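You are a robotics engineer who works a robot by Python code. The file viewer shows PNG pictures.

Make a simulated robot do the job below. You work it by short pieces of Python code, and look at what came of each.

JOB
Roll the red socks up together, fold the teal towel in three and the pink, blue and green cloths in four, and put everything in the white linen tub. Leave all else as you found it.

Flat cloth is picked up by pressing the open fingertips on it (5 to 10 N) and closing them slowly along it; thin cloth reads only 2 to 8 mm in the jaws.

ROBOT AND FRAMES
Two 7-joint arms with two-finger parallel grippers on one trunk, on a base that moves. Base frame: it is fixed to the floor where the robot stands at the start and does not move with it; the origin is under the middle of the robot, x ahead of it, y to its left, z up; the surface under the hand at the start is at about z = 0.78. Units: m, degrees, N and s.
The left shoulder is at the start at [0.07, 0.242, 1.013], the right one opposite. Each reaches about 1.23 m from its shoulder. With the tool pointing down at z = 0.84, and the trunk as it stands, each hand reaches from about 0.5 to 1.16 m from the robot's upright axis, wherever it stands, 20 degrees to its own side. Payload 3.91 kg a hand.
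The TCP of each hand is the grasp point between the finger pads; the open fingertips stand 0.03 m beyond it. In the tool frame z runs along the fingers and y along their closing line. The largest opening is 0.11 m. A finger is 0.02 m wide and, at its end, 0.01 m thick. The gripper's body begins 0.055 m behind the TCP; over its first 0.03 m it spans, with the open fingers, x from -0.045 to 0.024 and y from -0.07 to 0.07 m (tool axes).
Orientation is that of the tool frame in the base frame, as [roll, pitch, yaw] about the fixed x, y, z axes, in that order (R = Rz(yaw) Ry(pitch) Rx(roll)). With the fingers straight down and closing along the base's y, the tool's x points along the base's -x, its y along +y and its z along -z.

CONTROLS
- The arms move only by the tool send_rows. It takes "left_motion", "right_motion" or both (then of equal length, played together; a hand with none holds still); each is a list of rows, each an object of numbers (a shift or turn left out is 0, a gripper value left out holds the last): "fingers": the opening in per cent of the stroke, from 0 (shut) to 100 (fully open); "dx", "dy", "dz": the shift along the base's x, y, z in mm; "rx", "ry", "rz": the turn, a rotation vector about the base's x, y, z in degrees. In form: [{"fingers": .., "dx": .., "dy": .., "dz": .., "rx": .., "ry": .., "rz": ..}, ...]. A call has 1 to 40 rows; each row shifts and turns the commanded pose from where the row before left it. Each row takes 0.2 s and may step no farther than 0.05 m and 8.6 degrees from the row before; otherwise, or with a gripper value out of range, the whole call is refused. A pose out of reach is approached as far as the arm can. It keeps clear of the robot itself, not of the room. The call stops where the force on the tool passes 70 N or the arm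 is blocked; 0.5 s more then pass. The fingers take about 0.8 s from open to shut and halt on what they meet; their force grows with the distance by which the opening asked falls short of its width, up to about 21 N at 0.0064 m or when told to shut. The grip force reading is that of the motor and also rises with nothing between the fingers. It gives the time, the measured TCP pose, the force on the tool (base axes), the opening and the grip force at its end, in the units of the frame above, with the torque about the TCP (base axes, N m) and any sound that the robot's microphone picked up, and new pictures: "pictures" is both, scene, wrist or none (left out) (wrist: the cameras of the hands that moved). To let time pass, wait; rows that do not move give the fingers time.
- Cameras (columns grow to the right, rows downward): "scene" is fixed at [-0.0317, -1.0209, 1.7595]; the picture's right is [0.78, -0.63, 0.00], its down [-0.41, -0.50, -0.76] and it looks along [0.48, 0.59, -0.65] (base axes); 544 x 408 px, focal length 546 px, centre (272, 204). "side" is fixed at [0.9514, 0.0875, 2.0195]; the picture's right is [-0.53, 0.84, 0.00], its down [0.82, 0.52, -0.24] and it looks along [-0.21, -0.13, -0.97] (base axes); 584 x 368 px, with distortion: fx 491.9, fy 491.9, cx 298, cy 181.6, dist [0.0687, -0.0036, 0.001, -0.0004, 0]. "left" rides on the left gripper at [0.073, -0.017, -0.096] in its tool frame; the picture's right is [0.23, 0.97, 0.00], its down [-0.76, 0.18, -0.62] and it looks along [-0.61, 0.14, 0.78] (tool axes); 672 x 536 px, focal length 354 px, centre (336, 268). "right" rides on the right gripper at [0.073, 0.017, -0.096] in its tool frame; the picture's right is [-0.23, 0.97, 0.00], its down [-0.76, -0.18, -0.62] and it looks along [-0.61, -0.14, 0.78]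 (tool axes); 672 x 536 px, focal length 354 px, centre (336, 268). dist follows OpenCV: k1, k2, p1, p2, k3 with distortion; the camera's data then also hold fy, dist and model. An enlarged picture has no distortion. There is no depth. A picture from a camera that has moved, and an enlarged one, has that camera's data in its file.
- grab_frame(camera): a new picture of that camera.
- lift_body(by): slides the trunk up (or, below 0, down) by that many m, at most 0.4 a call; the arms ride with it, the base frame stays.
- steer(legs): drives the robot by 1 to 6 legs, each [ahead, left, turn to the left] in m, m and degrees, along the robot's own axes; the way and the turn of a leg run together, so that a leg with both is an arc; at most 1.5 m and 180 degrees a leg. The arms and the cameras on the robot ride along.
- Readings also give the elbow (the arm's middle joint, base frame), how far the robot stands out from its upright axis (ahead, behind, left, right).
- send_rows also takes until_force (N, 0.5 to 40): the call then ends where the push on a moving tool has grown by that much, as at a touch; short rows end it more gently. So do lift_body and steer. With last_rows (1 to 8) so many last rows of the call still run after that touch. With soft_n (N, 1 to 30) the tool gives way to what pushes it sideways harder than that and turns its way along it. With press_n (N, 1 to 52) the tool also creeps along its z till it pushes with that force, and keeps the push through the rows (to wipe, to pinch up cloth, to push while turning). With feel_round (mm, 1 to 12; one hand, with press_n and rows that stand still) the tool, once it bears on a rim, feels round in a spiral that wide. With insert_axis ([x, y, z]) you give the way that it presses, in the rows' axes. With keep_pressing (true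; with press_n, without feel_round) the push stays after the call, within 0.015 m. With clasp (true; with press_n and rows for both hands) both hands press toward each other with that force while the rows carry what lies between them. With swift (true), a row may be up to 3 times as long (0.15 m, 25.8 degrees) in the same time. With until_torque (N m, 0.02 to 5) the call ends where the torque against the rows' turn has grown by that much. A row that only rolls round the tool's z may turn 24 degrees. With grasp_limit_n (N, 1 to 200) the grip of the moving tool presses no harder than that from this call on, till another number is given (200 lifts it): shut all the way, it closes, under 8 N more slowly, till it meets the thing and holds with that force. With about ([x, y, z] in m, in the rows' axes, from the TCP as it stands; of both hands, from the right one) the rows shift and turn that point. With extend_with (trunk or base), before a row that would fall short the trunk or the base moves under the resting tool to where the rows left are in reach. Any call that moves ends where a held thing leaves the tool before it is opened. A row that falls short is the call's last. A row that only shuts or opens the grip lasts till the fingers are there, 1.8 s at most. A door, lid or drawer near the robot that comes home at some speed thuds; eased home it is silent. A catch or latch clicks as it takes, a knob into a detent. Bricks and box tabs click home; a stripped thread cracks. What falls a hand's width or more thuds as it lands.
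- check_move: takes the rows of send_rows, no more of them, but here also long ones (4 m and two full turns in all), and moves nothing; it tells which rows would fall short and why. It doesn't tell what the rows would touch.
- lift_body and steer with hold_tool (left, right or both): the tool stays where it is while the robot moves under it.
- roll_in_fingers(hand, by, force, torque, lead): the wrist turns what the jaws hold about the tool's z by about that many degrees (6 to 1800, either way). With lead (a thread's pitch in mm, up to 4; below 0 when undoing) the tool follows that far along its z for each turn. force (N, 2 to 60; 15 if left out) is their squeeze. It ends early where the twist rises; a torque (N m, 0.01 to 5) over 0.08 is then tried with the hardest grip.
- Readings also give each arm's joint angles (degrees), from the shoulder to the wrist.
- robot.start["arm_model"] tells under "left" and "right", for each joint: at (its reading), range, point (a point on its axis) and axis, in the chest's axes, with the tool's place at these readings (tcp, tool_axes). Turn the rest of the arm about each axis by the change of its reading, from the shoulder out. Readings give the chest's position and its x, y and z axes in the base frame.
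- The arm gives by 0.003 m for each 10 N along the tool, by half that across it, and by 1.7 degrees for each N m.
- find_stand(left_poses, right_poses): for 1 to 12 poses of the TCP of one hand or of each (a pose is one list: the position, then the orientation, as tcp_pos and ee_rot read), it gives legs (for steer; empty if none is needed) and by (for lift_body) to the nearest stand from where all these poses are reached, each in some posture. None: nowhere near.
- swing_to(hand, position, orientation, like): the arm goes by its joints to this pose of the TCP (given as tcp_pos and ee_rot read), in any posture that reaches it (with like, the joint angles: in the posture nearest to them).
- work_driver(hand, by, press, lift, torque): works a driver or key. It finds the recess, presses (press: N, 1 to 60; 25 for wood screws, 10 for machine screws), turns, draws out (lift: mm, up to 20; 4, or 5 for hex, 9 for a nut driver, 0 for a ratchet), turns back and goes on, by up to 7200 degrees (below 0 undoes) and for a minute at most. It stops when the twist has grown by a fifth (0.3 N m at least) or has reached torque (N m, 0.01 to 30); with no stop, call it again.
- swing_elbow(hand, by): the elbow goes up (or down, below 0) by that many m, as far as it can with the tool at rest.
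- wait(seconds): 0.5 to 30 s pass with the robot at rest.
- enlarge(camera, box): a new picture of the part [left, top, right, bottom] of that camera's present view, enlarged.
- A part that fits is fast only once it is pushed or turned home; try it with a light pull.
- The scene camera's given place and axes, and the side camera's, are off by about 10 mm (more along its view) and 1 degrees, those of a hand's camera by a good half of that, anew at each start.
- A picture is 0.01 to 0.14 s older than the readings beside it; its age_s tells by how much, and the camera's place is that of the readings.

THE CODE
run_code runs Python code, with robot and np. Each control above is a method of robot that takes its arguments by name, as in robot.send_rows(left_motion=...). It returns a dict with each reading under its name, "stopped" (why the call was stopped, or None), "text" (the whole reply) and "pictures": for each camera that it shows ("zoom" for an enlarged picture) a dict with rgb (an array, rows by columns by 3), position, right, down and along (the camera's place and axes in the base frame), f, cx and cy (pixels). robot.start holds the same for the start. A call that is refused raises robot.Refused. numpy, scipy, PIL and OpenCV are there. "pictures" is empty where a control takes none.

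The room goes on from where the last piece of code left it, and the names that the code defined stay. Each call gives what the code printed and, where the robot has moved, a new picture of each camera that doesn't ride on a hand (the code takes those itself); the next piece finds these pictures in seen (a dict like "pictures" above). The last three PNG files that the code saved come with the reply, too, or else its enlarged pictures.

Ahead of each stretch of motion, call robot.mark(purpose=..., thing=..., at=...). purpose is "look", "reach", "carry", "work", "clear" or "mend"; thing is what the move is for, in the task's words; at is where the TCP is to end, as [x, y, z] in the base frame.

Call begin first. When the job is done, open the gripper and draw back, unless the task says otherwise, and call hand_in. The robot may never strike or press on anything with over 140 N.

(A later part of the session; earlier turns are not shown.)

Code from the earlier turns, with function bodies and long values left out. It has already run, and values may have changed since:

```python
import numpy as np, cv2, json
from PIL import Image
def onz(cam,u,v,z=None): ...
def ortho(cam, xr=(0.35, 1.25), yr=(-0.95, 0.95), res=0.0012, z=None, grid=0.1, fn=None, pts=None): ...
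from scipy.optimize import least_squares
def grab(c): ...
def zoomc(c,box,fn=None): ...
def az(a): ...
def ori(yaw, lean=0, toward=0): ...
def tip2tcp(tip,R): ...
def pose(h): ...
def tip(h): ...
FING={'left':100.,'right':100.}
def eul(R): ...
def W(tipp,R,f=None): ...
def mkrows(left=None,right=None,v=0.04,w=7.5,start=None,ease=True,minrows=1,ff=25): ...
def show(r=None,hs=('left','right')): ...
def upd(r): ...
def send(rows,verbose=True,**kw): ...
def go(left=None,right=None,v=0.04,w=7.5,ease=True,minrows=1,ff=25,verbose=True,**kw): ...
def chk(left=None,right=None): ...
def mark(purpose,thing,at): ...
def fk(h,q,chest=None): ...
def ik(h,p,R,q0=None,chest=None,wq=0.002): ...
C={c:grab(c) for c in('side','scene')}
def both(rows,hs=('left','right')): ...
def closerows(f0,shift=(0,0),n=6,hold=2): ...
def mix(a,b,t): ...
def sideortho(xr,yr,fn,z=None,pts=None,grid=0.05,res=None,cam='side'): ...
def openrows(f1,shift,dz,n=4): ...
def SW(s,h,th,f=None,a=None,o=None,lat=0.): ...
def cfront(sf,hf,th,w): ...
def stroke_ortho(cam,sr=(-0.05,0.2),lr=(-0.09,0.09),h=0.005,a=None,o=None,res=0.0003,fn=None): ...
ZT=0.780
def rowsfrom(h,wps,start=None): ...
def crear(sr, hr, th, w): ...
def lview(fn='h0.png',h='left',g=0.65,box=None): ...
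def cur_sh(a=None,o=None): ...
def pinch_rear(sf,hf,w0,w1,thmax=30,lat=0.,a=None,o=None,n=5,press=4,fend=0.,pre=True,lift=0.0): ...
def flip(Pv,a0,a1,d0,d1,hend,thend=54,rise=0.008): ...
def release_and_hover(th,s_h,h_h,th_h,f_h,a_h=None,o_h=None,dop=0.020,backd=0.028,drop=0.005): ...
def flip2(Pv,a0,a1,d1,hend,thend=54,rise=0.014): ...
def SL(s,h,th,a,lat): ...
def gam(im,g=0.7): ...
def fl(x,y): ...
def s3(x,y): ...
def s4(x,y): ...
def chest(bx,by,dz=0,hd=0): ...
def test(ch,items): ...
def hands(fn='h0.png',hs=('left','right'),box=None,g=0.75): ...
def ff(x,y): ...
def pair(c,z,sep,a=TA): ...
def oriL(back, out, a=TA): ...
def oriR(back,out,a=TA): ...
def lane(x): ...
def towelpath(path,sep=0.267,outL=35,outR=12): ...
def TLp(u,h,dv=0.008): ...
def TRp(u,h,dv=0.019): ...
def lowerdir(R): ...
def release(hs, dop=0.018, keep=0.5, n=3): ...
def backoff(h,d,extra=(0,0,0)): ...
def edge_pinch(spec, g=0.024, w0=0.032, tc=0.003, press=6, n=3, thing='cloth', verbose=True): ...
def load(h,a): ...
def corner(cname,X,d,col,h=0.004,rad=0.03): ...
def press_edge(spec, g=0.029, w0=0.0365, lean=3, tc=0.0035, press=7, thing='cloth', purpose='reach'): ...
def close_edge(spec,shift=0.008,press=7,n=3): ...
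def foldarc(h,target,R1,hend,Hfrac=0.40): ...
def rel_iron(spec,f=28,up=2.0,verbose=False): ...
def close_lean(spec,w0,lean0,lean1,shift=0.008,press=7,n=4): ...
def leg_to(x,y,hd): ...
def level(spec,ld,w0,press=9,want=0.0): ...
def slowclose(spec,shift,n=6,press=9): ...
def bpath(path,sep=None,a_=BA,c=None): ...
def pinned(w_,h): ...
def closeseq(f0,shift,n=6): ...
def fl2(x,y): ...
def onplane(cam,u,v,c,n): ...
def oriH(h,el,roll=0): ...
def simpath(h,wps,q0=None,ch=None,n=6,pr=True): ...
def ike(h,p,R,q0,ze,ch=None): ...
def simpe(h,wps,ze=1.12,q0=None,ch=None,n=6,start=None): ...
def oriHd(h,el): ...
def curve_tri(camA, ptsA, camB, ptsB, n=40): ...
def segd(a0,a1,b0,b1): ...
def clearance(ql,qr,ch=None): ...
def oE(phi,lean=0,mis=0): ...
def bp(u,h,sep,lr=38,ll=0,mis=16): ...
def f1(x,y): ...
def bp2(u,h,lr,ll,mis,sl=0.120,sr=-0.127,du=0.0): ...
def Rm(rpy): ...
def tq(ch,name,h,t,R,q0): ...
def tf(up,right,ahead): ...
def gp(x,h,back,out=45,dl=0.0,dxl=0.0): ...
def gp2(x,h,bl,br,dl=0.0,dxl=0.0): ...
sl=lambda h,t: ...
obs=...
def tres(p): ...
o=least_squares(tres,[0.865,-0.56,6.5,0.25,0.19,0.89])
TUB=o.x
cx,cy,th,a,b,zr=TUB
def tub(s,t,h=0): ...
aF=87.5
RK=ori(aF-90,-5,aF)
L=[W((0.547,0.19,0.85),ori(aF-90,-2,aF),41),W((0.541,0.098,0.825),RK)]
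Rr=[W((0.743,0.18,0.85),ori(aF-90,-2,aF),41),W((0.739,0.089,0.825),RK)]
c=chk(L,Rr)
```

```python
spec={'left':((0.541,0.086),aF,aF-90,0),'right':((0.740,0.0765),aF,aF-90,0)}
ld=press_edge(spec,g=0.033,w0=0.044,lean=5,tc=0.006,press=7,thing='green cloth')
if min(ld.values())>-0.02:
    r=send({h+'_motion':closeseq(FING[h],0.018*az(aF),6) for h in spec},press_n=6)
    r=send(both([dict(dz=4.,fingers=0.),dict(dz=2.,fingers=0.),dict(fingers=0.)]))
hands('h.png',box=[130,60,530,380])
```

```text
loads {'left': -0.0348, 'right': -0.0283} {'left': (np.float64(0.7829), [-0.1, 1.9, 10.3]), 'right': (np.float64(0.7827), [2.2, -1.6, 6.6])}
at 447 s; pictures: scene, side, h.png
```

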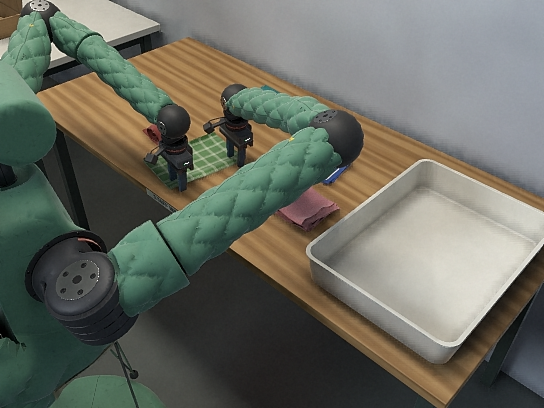

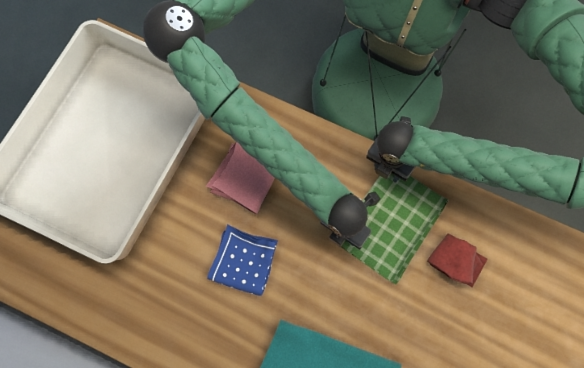

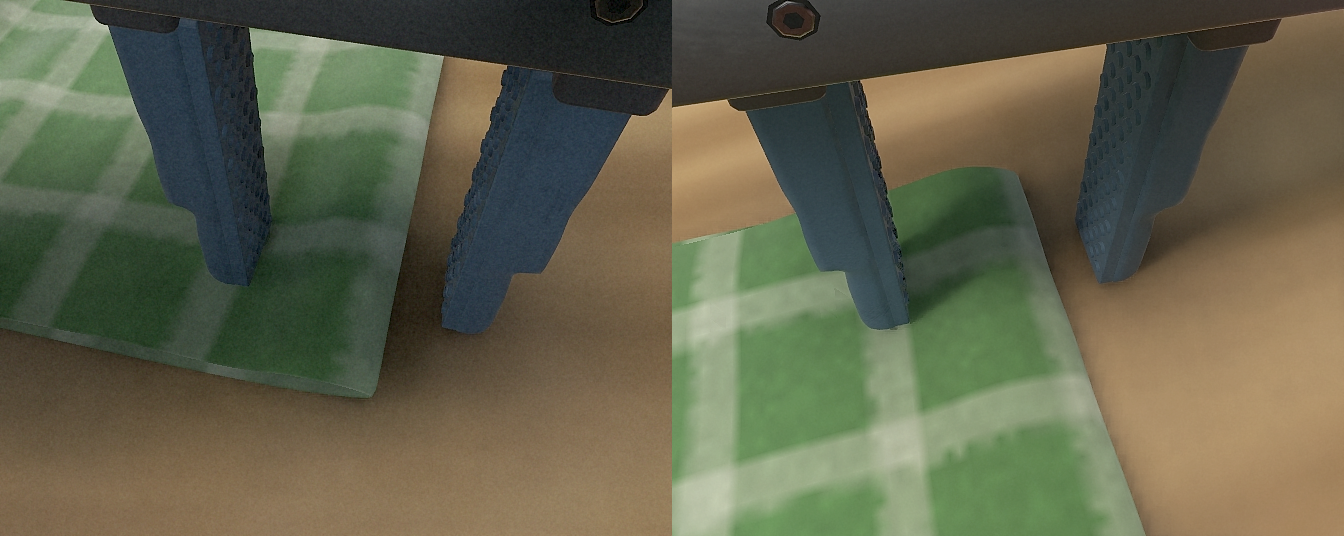

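```python
rv=0.8*np.cross([0,0,1],az(aF))
rows={h+'_motion':[dict(rx=float(rv[0]),ry=float(rv[1])),dict(rx=float(rv[0]),ry=float(rv[1])),dict(dz=0)]+closeseq(FING[h],0.018*az(aF),6) for h in spec}
r=send(rows,press_n=7)
r=send(both([dict(dz=4.,fingers=0.),dict(dz=2.,fingers=0.),dict(fingers=0.)]))
hands('h.png',box=[130,60,530,380])
```

```text
rows 13 wall 35s
t 454.2 stopped None
  left tip [0.5422, 0.1147, 0.7829] rot [176.4, 0.3, 177.4] F [0.6, -1.5, 6.8] op 0.0118 g 19.4 q [115.0, 52.6, -118.9, 136.9, 92.4, -76.8, 74.4]
  right tip [0.7402, 0.1057, 0.7834] rot [176.4, 0.4, 177.3] F [-0.3, -1.5, 6.7] op 0.0052 g 4.9 q [106.7, 9.3, -110.7, 94.0, -74.5, 67.8, -94.6]
   ["left joints allow a turn about the tool's z of: [240.0, -100.0]", "right joints allow a turn about the tool's z of: [290.0, -70.0]"]
rows 3 wall 5s
t 455.3 stopped None
  left tip [0.5424, 0.1149, 0.7862] rot [176.4, 0.2, 177.4] F [0.1, 0.1, 0.0] op 0.0115 g 19.4 q [115.3, 52.6, -118.6, 137.0, 92.9, -77.1, 74.3]
  right tip [0.7399, 0.1055, 0.7862] rot [176.6, 0.2, 177.3] F [0.5, 0.0, -0.5] op 0.0022 g 20.6 q [106.9, 9.4, -110.5, 94.1, -74.3, 68.2, -94.6]
   ["left joints allow a turn about the tool's z of: [240.0, -100.0]", "right joints allow a turn about the tool's z of: [290.0, -70.0]"]
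at 455 s; pictures: scene, side, h.png
```

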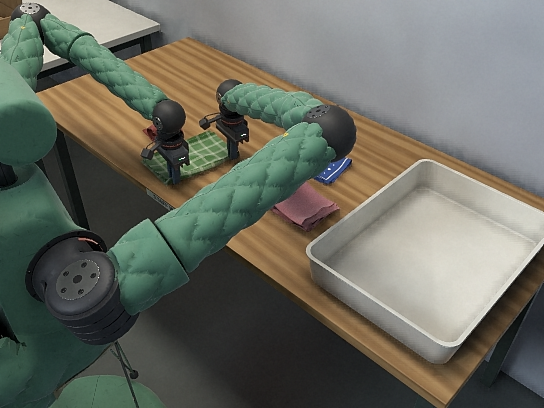

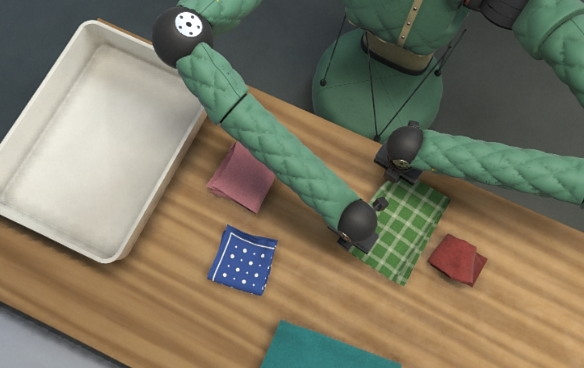

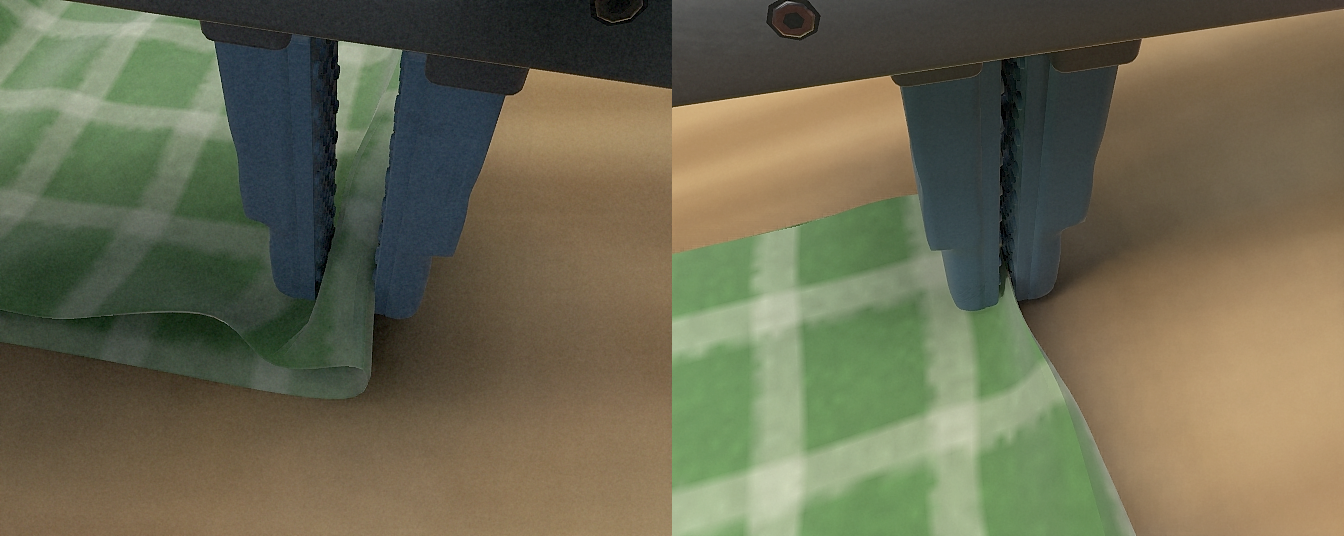

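```python
t0=tip('right'); Rn=ori(aF-90,-1.5,aF)
mark('mend','green cloth',t0+[0,0.012,0.03])
r=go(right=[W(t0+[0,-0.002,0.006],pose('right')[1],14),W(t0+[0,0.006,0.018],Rn,32),W(t0+[0,0.012,0.018],Rn,43)],v=0.014,ff=14,ease=False)
hands('h.png')
b=ortho(grab('right'),(0.66,0.80),(0.04,0.18),0.0002,ZT+0.007,0.02,'oo.png')
C['scenez']=zoomc('scene',[135,115,255,205]); Image.fromarray(gam(C['scenez']['rgb'],0.8)).resize((1088,816),Image.LANCZOS).save('scz.png')
```

```text
rows 4 wall 4s
t 456.5 stopped None
  right tip [0.7397, 0.1181, 0.8046] rot [178.4, -0.2, 177.8] F [0.5, -0.1, -0.7] op 0.0474 g 0.0 q [107.7, 7.6, -109.5, 92.0, -72.5, 71.3, -95.6]
   ["right joints allow a turn about the tool's z of: [300.0, -70.0]"]
at 457 s; pictures: scene, side, h.png, oo.png, scz.png
```

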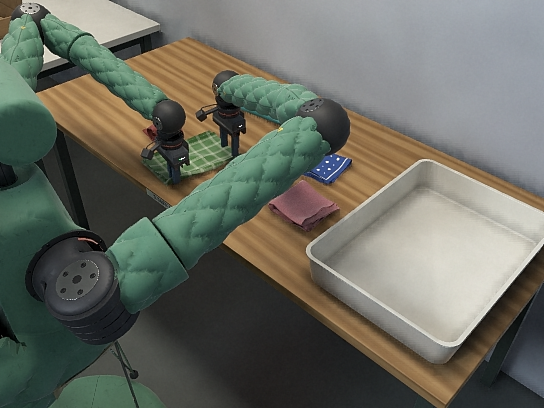

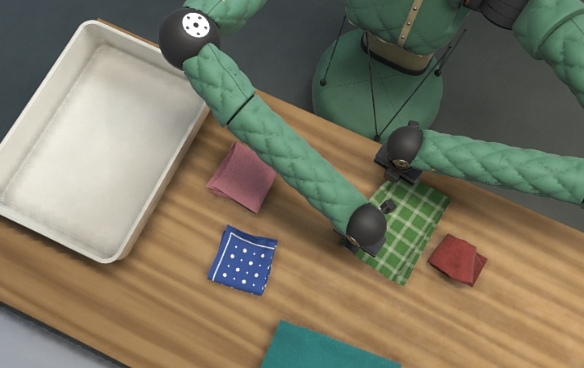

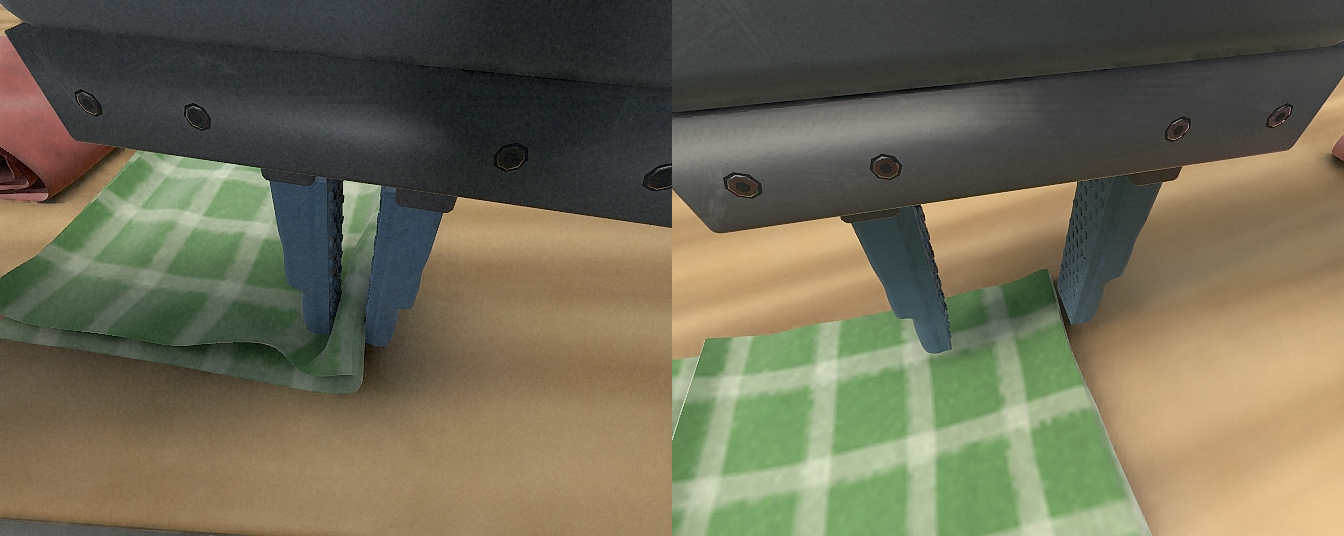

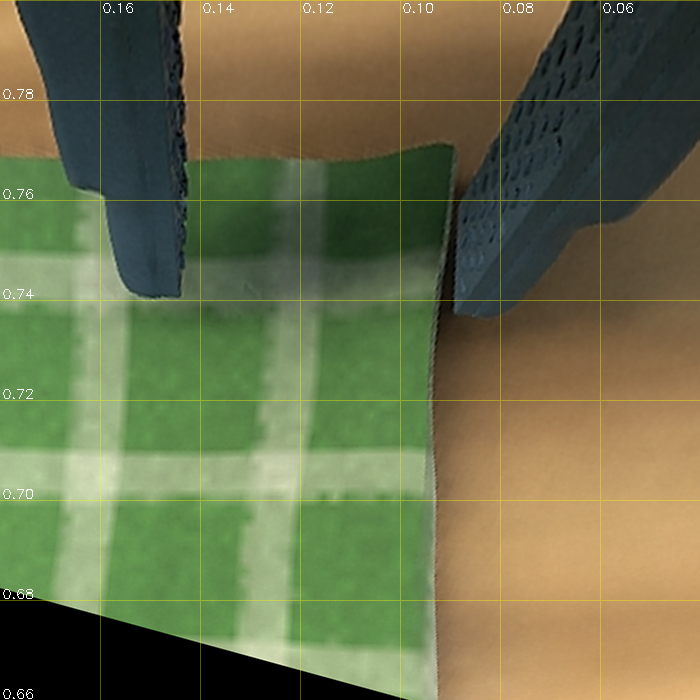

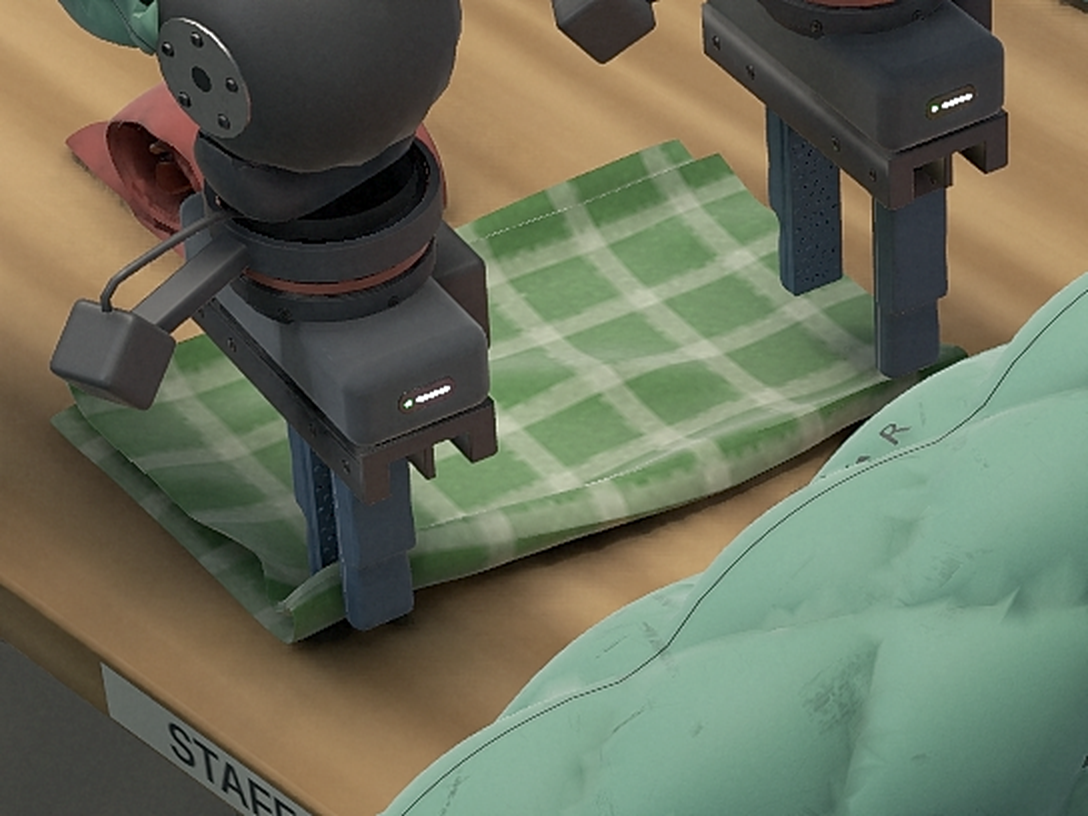

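```python
spec={'right':((0.739,0.093),aF,aF-90,0)}
ld=press_edge(spec,g=0.034,w0=0.046,lean=1.8,tc=0.005,press=8,thing='green cloth',purpose='mend')
if ld['right']>0.0:
    r=slowclose(spec,0.012,n=6,press=7)
    r=send({'right_motion':[dict(dz=4.,fingers=0.),dict(dz=2.,fingers=0.),dict(fingers=0.)]})
hands('h.png',box=[130,60,530,380])
C['scenez']=zoomc('scene',[135,115,255,205]); Image.fromarray(gam(C['scenez']['rgb'],0.8)).resize((1088,816),Image.LANCZOS).save('scz.png')
```

```text
loads {'right': 0.0217} {'right': (np.float64(0.783), [-1.1, -1.1, 7.6])}
rows 10 wall 8s
t 460.6 stopped stopped in row 7 (right hand): the held thing left the tool; the commanded pose is now the measured one
  right tip [0.7404, 0.1144, 0.7847] rot [177.9, 0.1, 177.5] F [0.7, 0.3, 1.4] op 0.0141 g 1.0 q [106.4, 8.1, -110.0, 92.7, -74.3, 69.9, -94.7]
   ["right joints allow a turn about the tool's z of: [290.0, -70.0]", 'stopped in row 7 (right hand): the held thing left the tool; the commanded pose is now the measured one']
rows 3 wall 3s
t 461.2 stopped None
  right tip [0.7402, 0.1136, 0.7896] rot [178.0, 0.1, 177.4] F [0.6, 0.4, -0.1] op 0.0041 g 4.8 q [106.6, 8.2, -109.8, 92.7, -74.0, 70.3, -94.8]
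   ["right joints allow a turn about the tool's z of: [290.0, -70.0]"]
at 461 s; pictures: scene, side, h.png, scz.png
```

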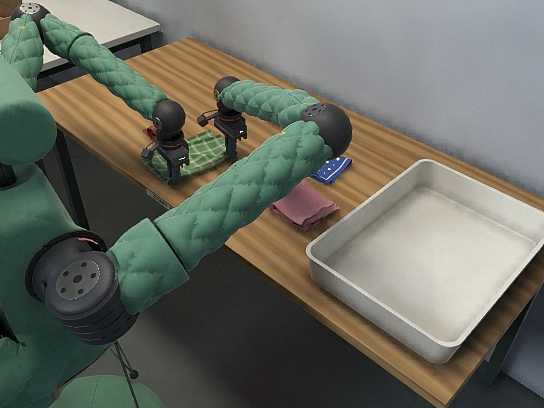

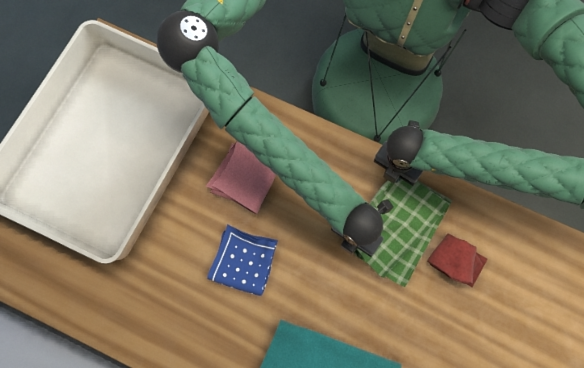

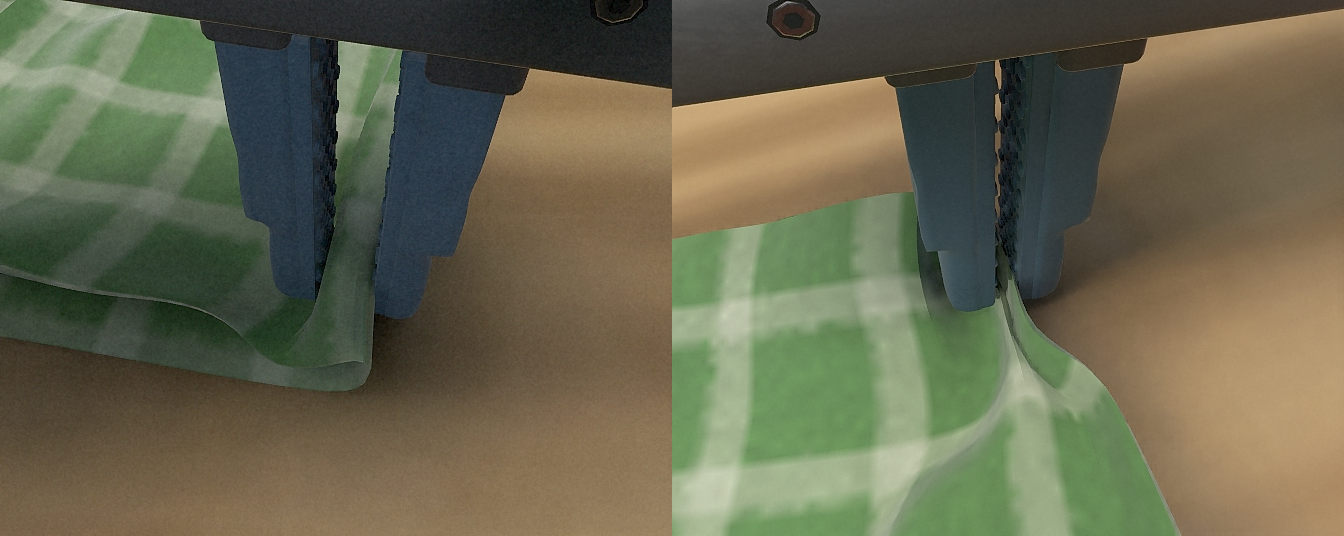

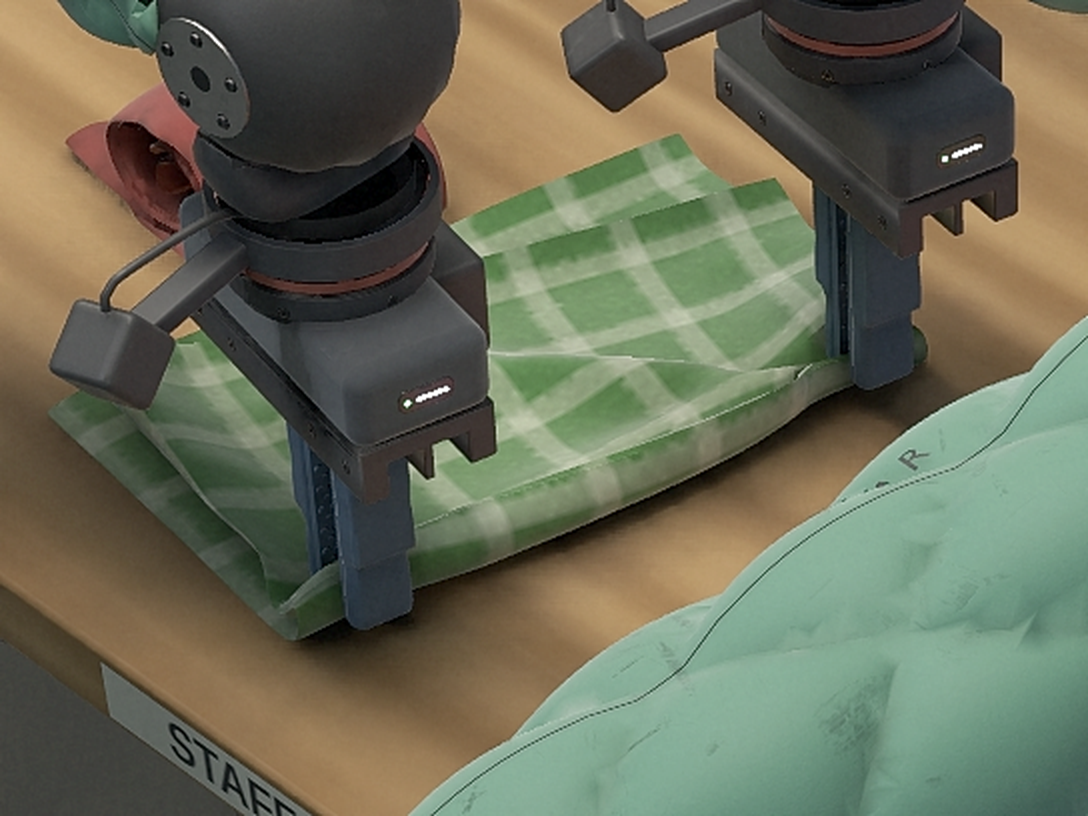

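```python
mark('mend','green cloth',pose('left')[0]+[0,-0.02,0.04])
rv=1.5*np.cross([0,0,1],az(aF))
r=send({'left_motion':[dict(fingers=26.,dy=0,rx=float(rv[0]),ry=float(rv[1])),dict(dy=0,dz=-2,rx=float(rv[0]),ry=float(rv[1])),dict(dz=-1.5),dict(dy=-9),dict(dy=-11),dict(dy=-4,dz=6),dict(dz=24)],
        'right_motion':[dict(fingers=26.),dict(dz=0),dict(dz=0),dict(dz=0),dict(dy=-4,dz=2),dict(dy=-3,dz=8),dict(dz=18)]})
aO=267.5; RK=ori(aF-90,-2,aO)
L=[W((0.548,0.18,0.84),ori(aF-90),41),W((0.553,0.262,0.825),RK)]
Rr=[W((0.745,0.18,0.84),ori(aF-90),41),W((0.748,0.262,0.825),RK)]
c=chk(L,Rr)
if 'every row' in c['text']:
    mark('mend','green cloth',Rr[-1][0])
    r=go(L,Rr,v=0.04,w=7.5)
    hands('h.png')
    a=ortho(C['left'],(0.49,0.61),(0.18,0.32),0.0003,ZT+0.003,0.02); b=ortho(C['right'],(0.69,0.81),(0.18,0.32),0.0003,ZT+0.003,0.02)
    Image.fromarray(np.hstack([a[:400],b[:400]])).save('oo.png')
    sideortho((0.42,0.92),(-0.03,0.47),'so.png');
```

```text
rows 7 wall 7s
t 463.2 stopped None
  left tip [0.5428, 0.0895, 0.8121] rot [179.4, 0.1, 177.3] F [0.0, 0.5, -0.4] op 0.0285 g 0.1 q [116.3, 51.4, -115.8, 136.7, 97.0, -75.8, 74.8]
  right tip [0.7408, 0.1072, 0.8172] rot [178.0, 0.0, 177.4] F [0.7, 0.4, -0.8] op 0.0289 g 0.0 q [108.0, 9.2, -108.5, 93.1, -72.7, 72.0, -95.3]
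   ["left joints allow a turn about the tool's z of: [240.0, -100.0]", "right joints allow a turn about the tool's z of: [300.0, -70.0]"]
check 4 every row is in reach
rows 6 wall 1s
t 464.8 stopped None
  left tip [0.5525, 0.2619, 0.8246] rot [-178.0, 0.2, 177.6] F [-0.1, 0.3, -0.1] op 0.044 g 0.1 q [120.6, 73.1, -118.8, 133.1, 97.3, -83.1, 51.6]
  right tip [0.7479, 0.2621, 0.8261] rot [-178.0, 0.0, 177.4] F [0.5, 0.4, -0.9] op 0.044 g 0.0 q [106.4, -8.5, -107.0, 72.1, -68.8, 78.8, -98.1]
   ["left joints allow a turn about the tool's z of: [220.0, -120.0]", "right joints allow a turn about the tool's z of: [210.0, -70.0]"]
at 465 s; pictures: scene, side, h.png, oo.png, so.png
```

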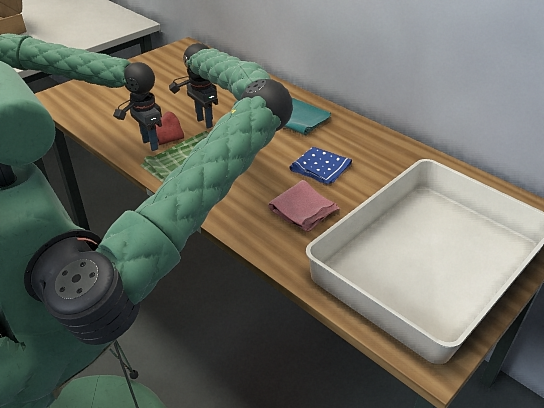

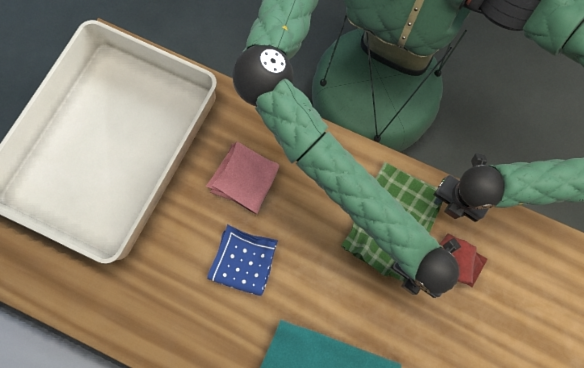

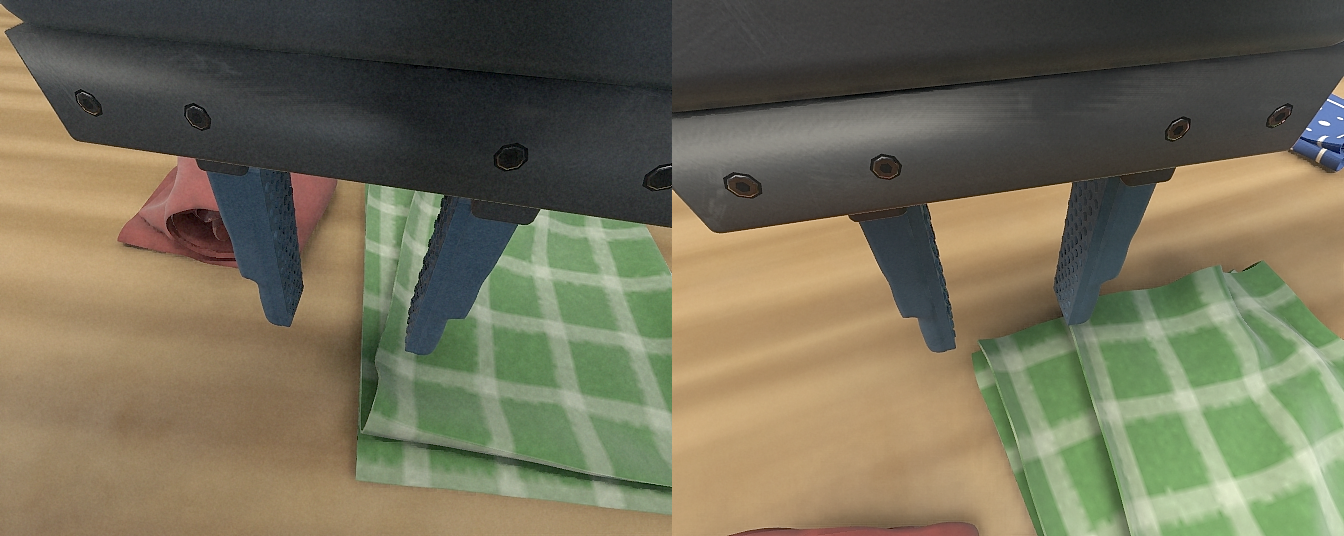

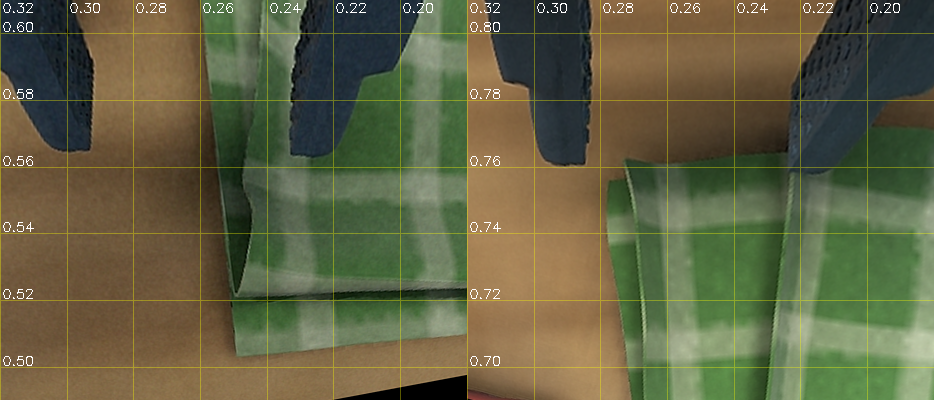

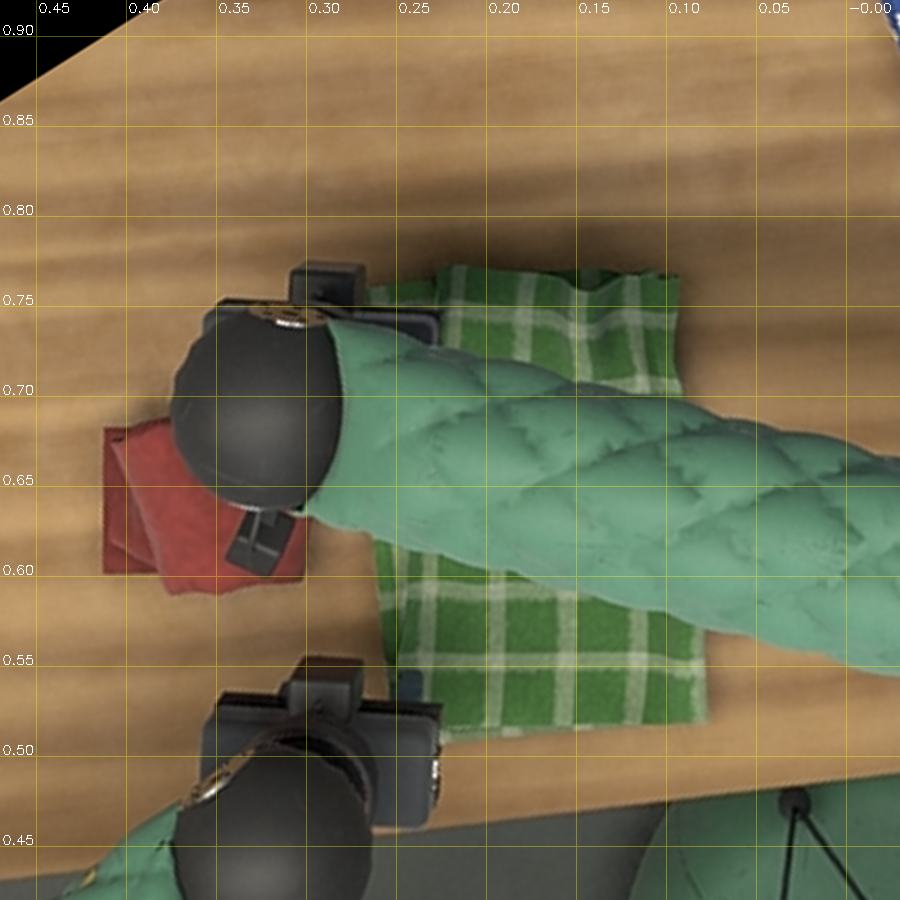

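```python
aO=276
spec={'left':((0.5135,0.2505),aO,aO-270,0),'right':((0.732,0.2715),aO,aO-270,0)}
# the finger's centre at the inner tip is 3 mm farther out in x, so start 3 mm nearer
spec['left']=((0.5075,0.2500),aO,aO-270,0)
ld=press_edge(spec,g=0.032,w0=0.045,lean=2.0,tc=0.004,press=9,thing='green cloth',purpose='mend')
hands('h.png',box=[130,60,530,380])
```

```text
loads {'left': 0.0243, 'right': 0.034} {'left': (np.float64(0.7822), [-0.8, 1.4, 9.9]), 'right': (np.float64(0.7824), [-0.9, -0.2, 9.3])}
at 467 s; pictures: scene, side, h.png
```

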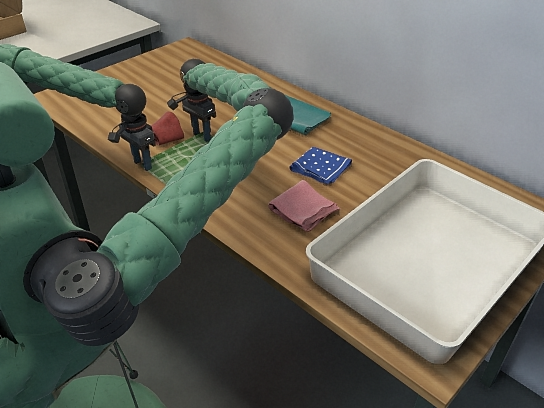

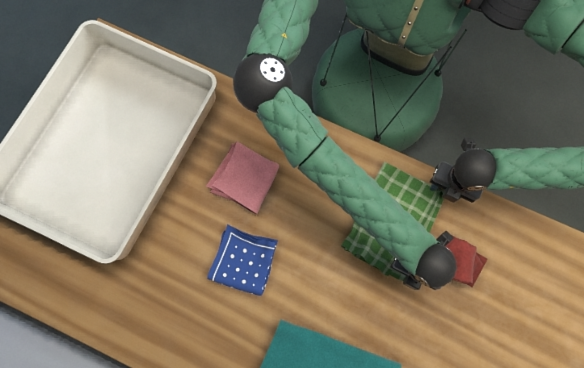

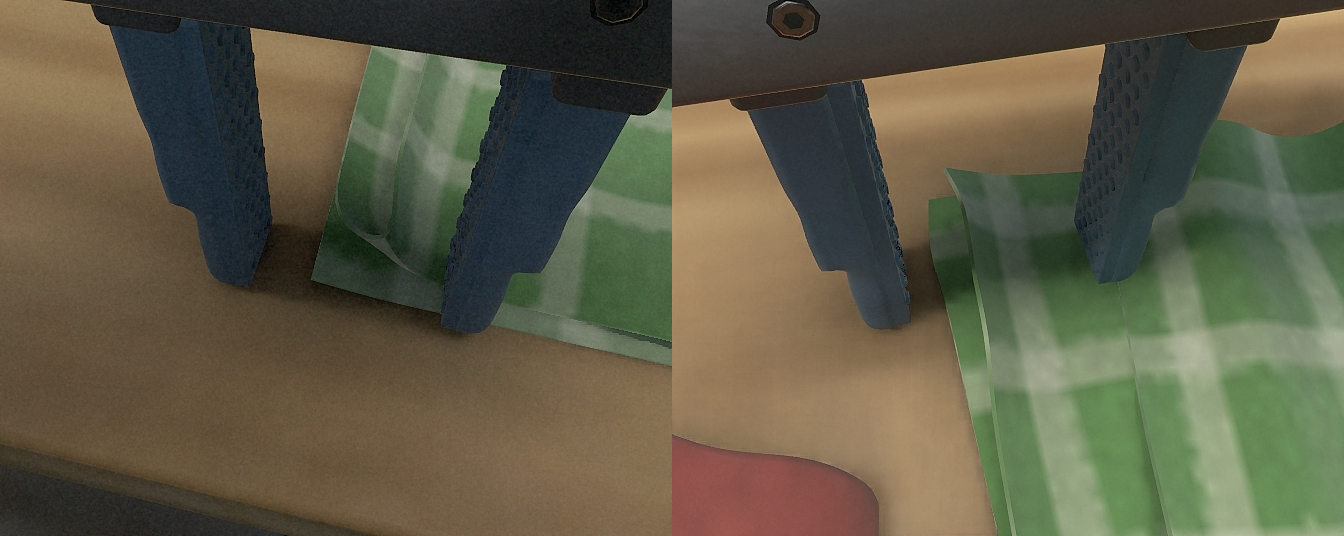

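```python
rv=-0.5*np.cross([0,0,1],az(aO))
r=send({'left_motion':[dict(dz=9.),dict(dx=-7.5,dy=-0.5),dict(dx=1.5,dz=-5.5)]},verbose=False)
r=send({h+'_motion':[dict(rx=float(rv[0]*k),ry=float(rv[1]*k)),dict(dz=0),dict(dz=0)] for h,k in (('left',0.6),('right',2.0))},press_n=9)
print({h:load(h,aO) for h in spec})
hands('h.png',box=[130,60,530,380])
```

```text
rows 3 wall 4s
t 469.2 stopped None
  left tip [0.5026, 0.2396, 0.7816] rot [-177.6, 0.1, -174.3] F [-1.3, 1.3, 8.7] op 0.0437 g 0.1 q [116.2, 75.2, -119.4, 139.7, 91.6, -80.4, 65.0]
  right tip [0.7328, 0.2612, 0.7819] rot [-176.5, 0.1, -174.1] F [1.7, 2.5, 8.3] op 0.0437 g 0.1 q [103.8, -9.2, -108.4, 73.7, -71.8, 77.8, -104.1]
   ["left joints allow a turn about the tool's z of: [230.0, -100.0]", "right joints allow a turn about the tool's z of: [220.0, -60.0]"]
{'left': 0.0261, 'right': 0.0362}
at 469 s; pictures: scene, side, h.png
```

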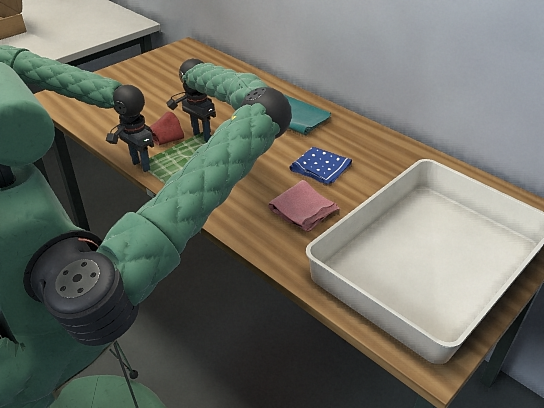

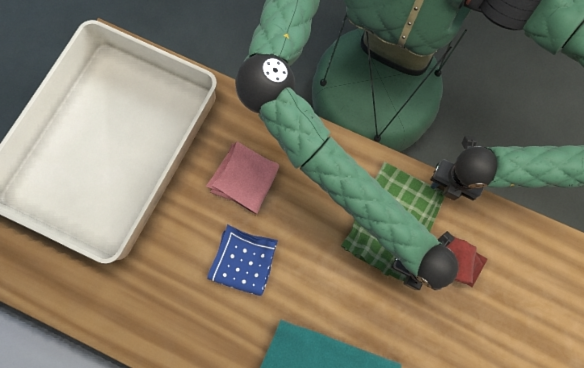

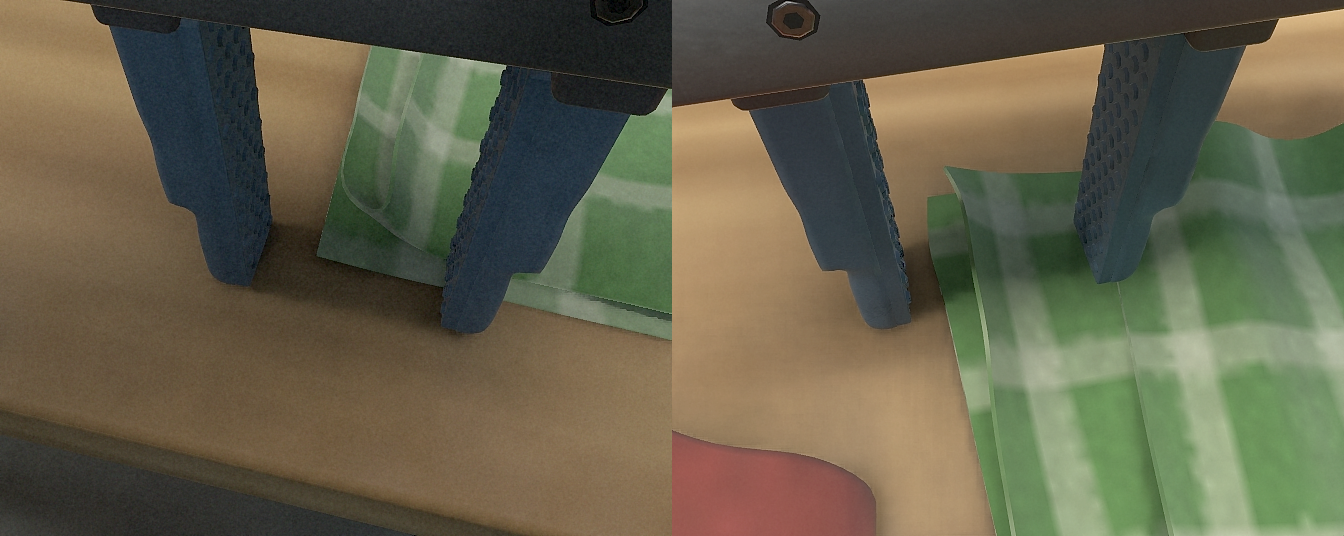

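```python
rows={}
for h,k in (('left',0.7),('right',1.2)):
    v_=-k*np.cross([0,0,1],az(aO)); cs_=closeseq(FING[h],0.016*az(aO),7)
    for i in range(3): cs_[i].update(rx=float(-0.3*np.cross([0,0,1],az(aO))[0]),ry=float(-0.3*np.cross([0,0,1],az(aO))[1]))
    rows[h+'_motion']=[dict(rx=float(v_[0]),ry=float(v_[1])),dict(dz=0)]+cs_
r=send(rows,press_n=9)
hands('h.png',box=[130,60,530,380])
```

```text
rows 13 wall 45s
t 477.0 stopped None
  left tip [0.5048, 0.2225, 0.7824] rot [-176.1, 0.4, -173.9] F [2.1, 0.1, 9.1] op 0.0041 g 4.8 q [115.3, 73.9, -118.4, 140.0, 92.1, -78.5, 66.9]
  right tip [0.7339, 0.2444, 0.7828] rot [-174.9, 0.0, -173.7] F [-0.5, 2.4, 7.5] op 0.0037 g 20.7 q [104.3, -8.1, -108.7, 75.1, -72.0, 78.9, -104.3]
   ["left joints allow a turn about the tool's z of: [230.0, -100.0]", "right joints allow a turn about the tool's z of: [220.0, -60.0]"]
at 477 s; pictures: scene, side, h.png
```

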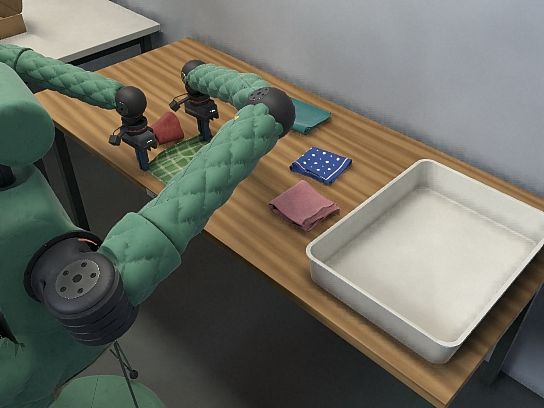

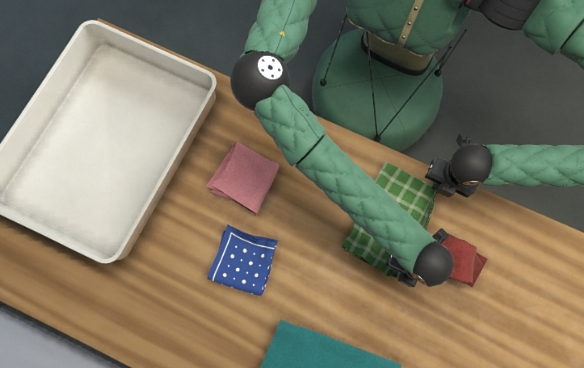

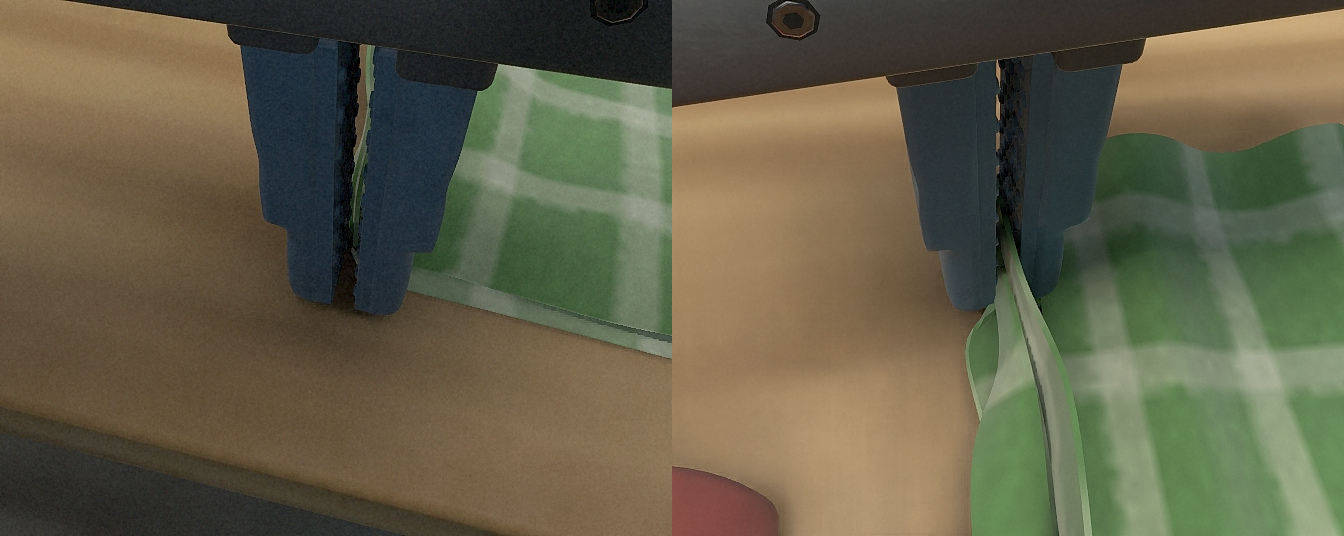

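```python
r=send(both([dict(dz=4.,fingers=0.),dict(dz=2.,fingers=0.),dict(fingers=0.)]),verbose=False)
tl,tr_=tip('left'),tip('right'); RV=ori(6)
mark('carry','green cloth',tr_+[0,-0.02,0.1])
r=go([W(tl+[0.001,-0.012,0.06],RV)],[W(tr_+[0.002,-0.012,0.06],RV)],v=0.02)
hands('h.png')
C['scenez']=zoomc('scene',[125,105,245,195]); Image.fromarray(gam(C['scenez']['rgb'],0.8)).save('scz.png')
C['sidez']=zoomc('side',[330,150,550,289]); Image.fromarray(gam(C['sidez']['rgb'],0.7)).save('sdz.png')
```

```text
rows 5 wall 8s
t 479.6 stopped None
  left tip [0.5055, 0.2108, 0.8445] rot [-180.0, -0.4, -173.9] F [0.4, 0.2, -0.4] op 0.0019 g 20.8 q [120.2, 70.2, -114.9, 139.8, 99.1, -85.2, 69.7]
  right tip [0.7363, 0.2324, 0.8451] rot [180.0, 0.0, -174.1] F [0.0, 0.2, -0.7] op 0.0033 g 20.8 q [106.7, -3.8, -104.5, 78.6, -70.6, 78.3, -104.1]
   ["left joints allow a turn about the tool's z of: [240.0, -100.0]", "right joints allow a turn about the tool's z of: [240.0, -70.0]"]
at 480 s; pictures: scene, side, h.png, scz.png, sdz.png
```

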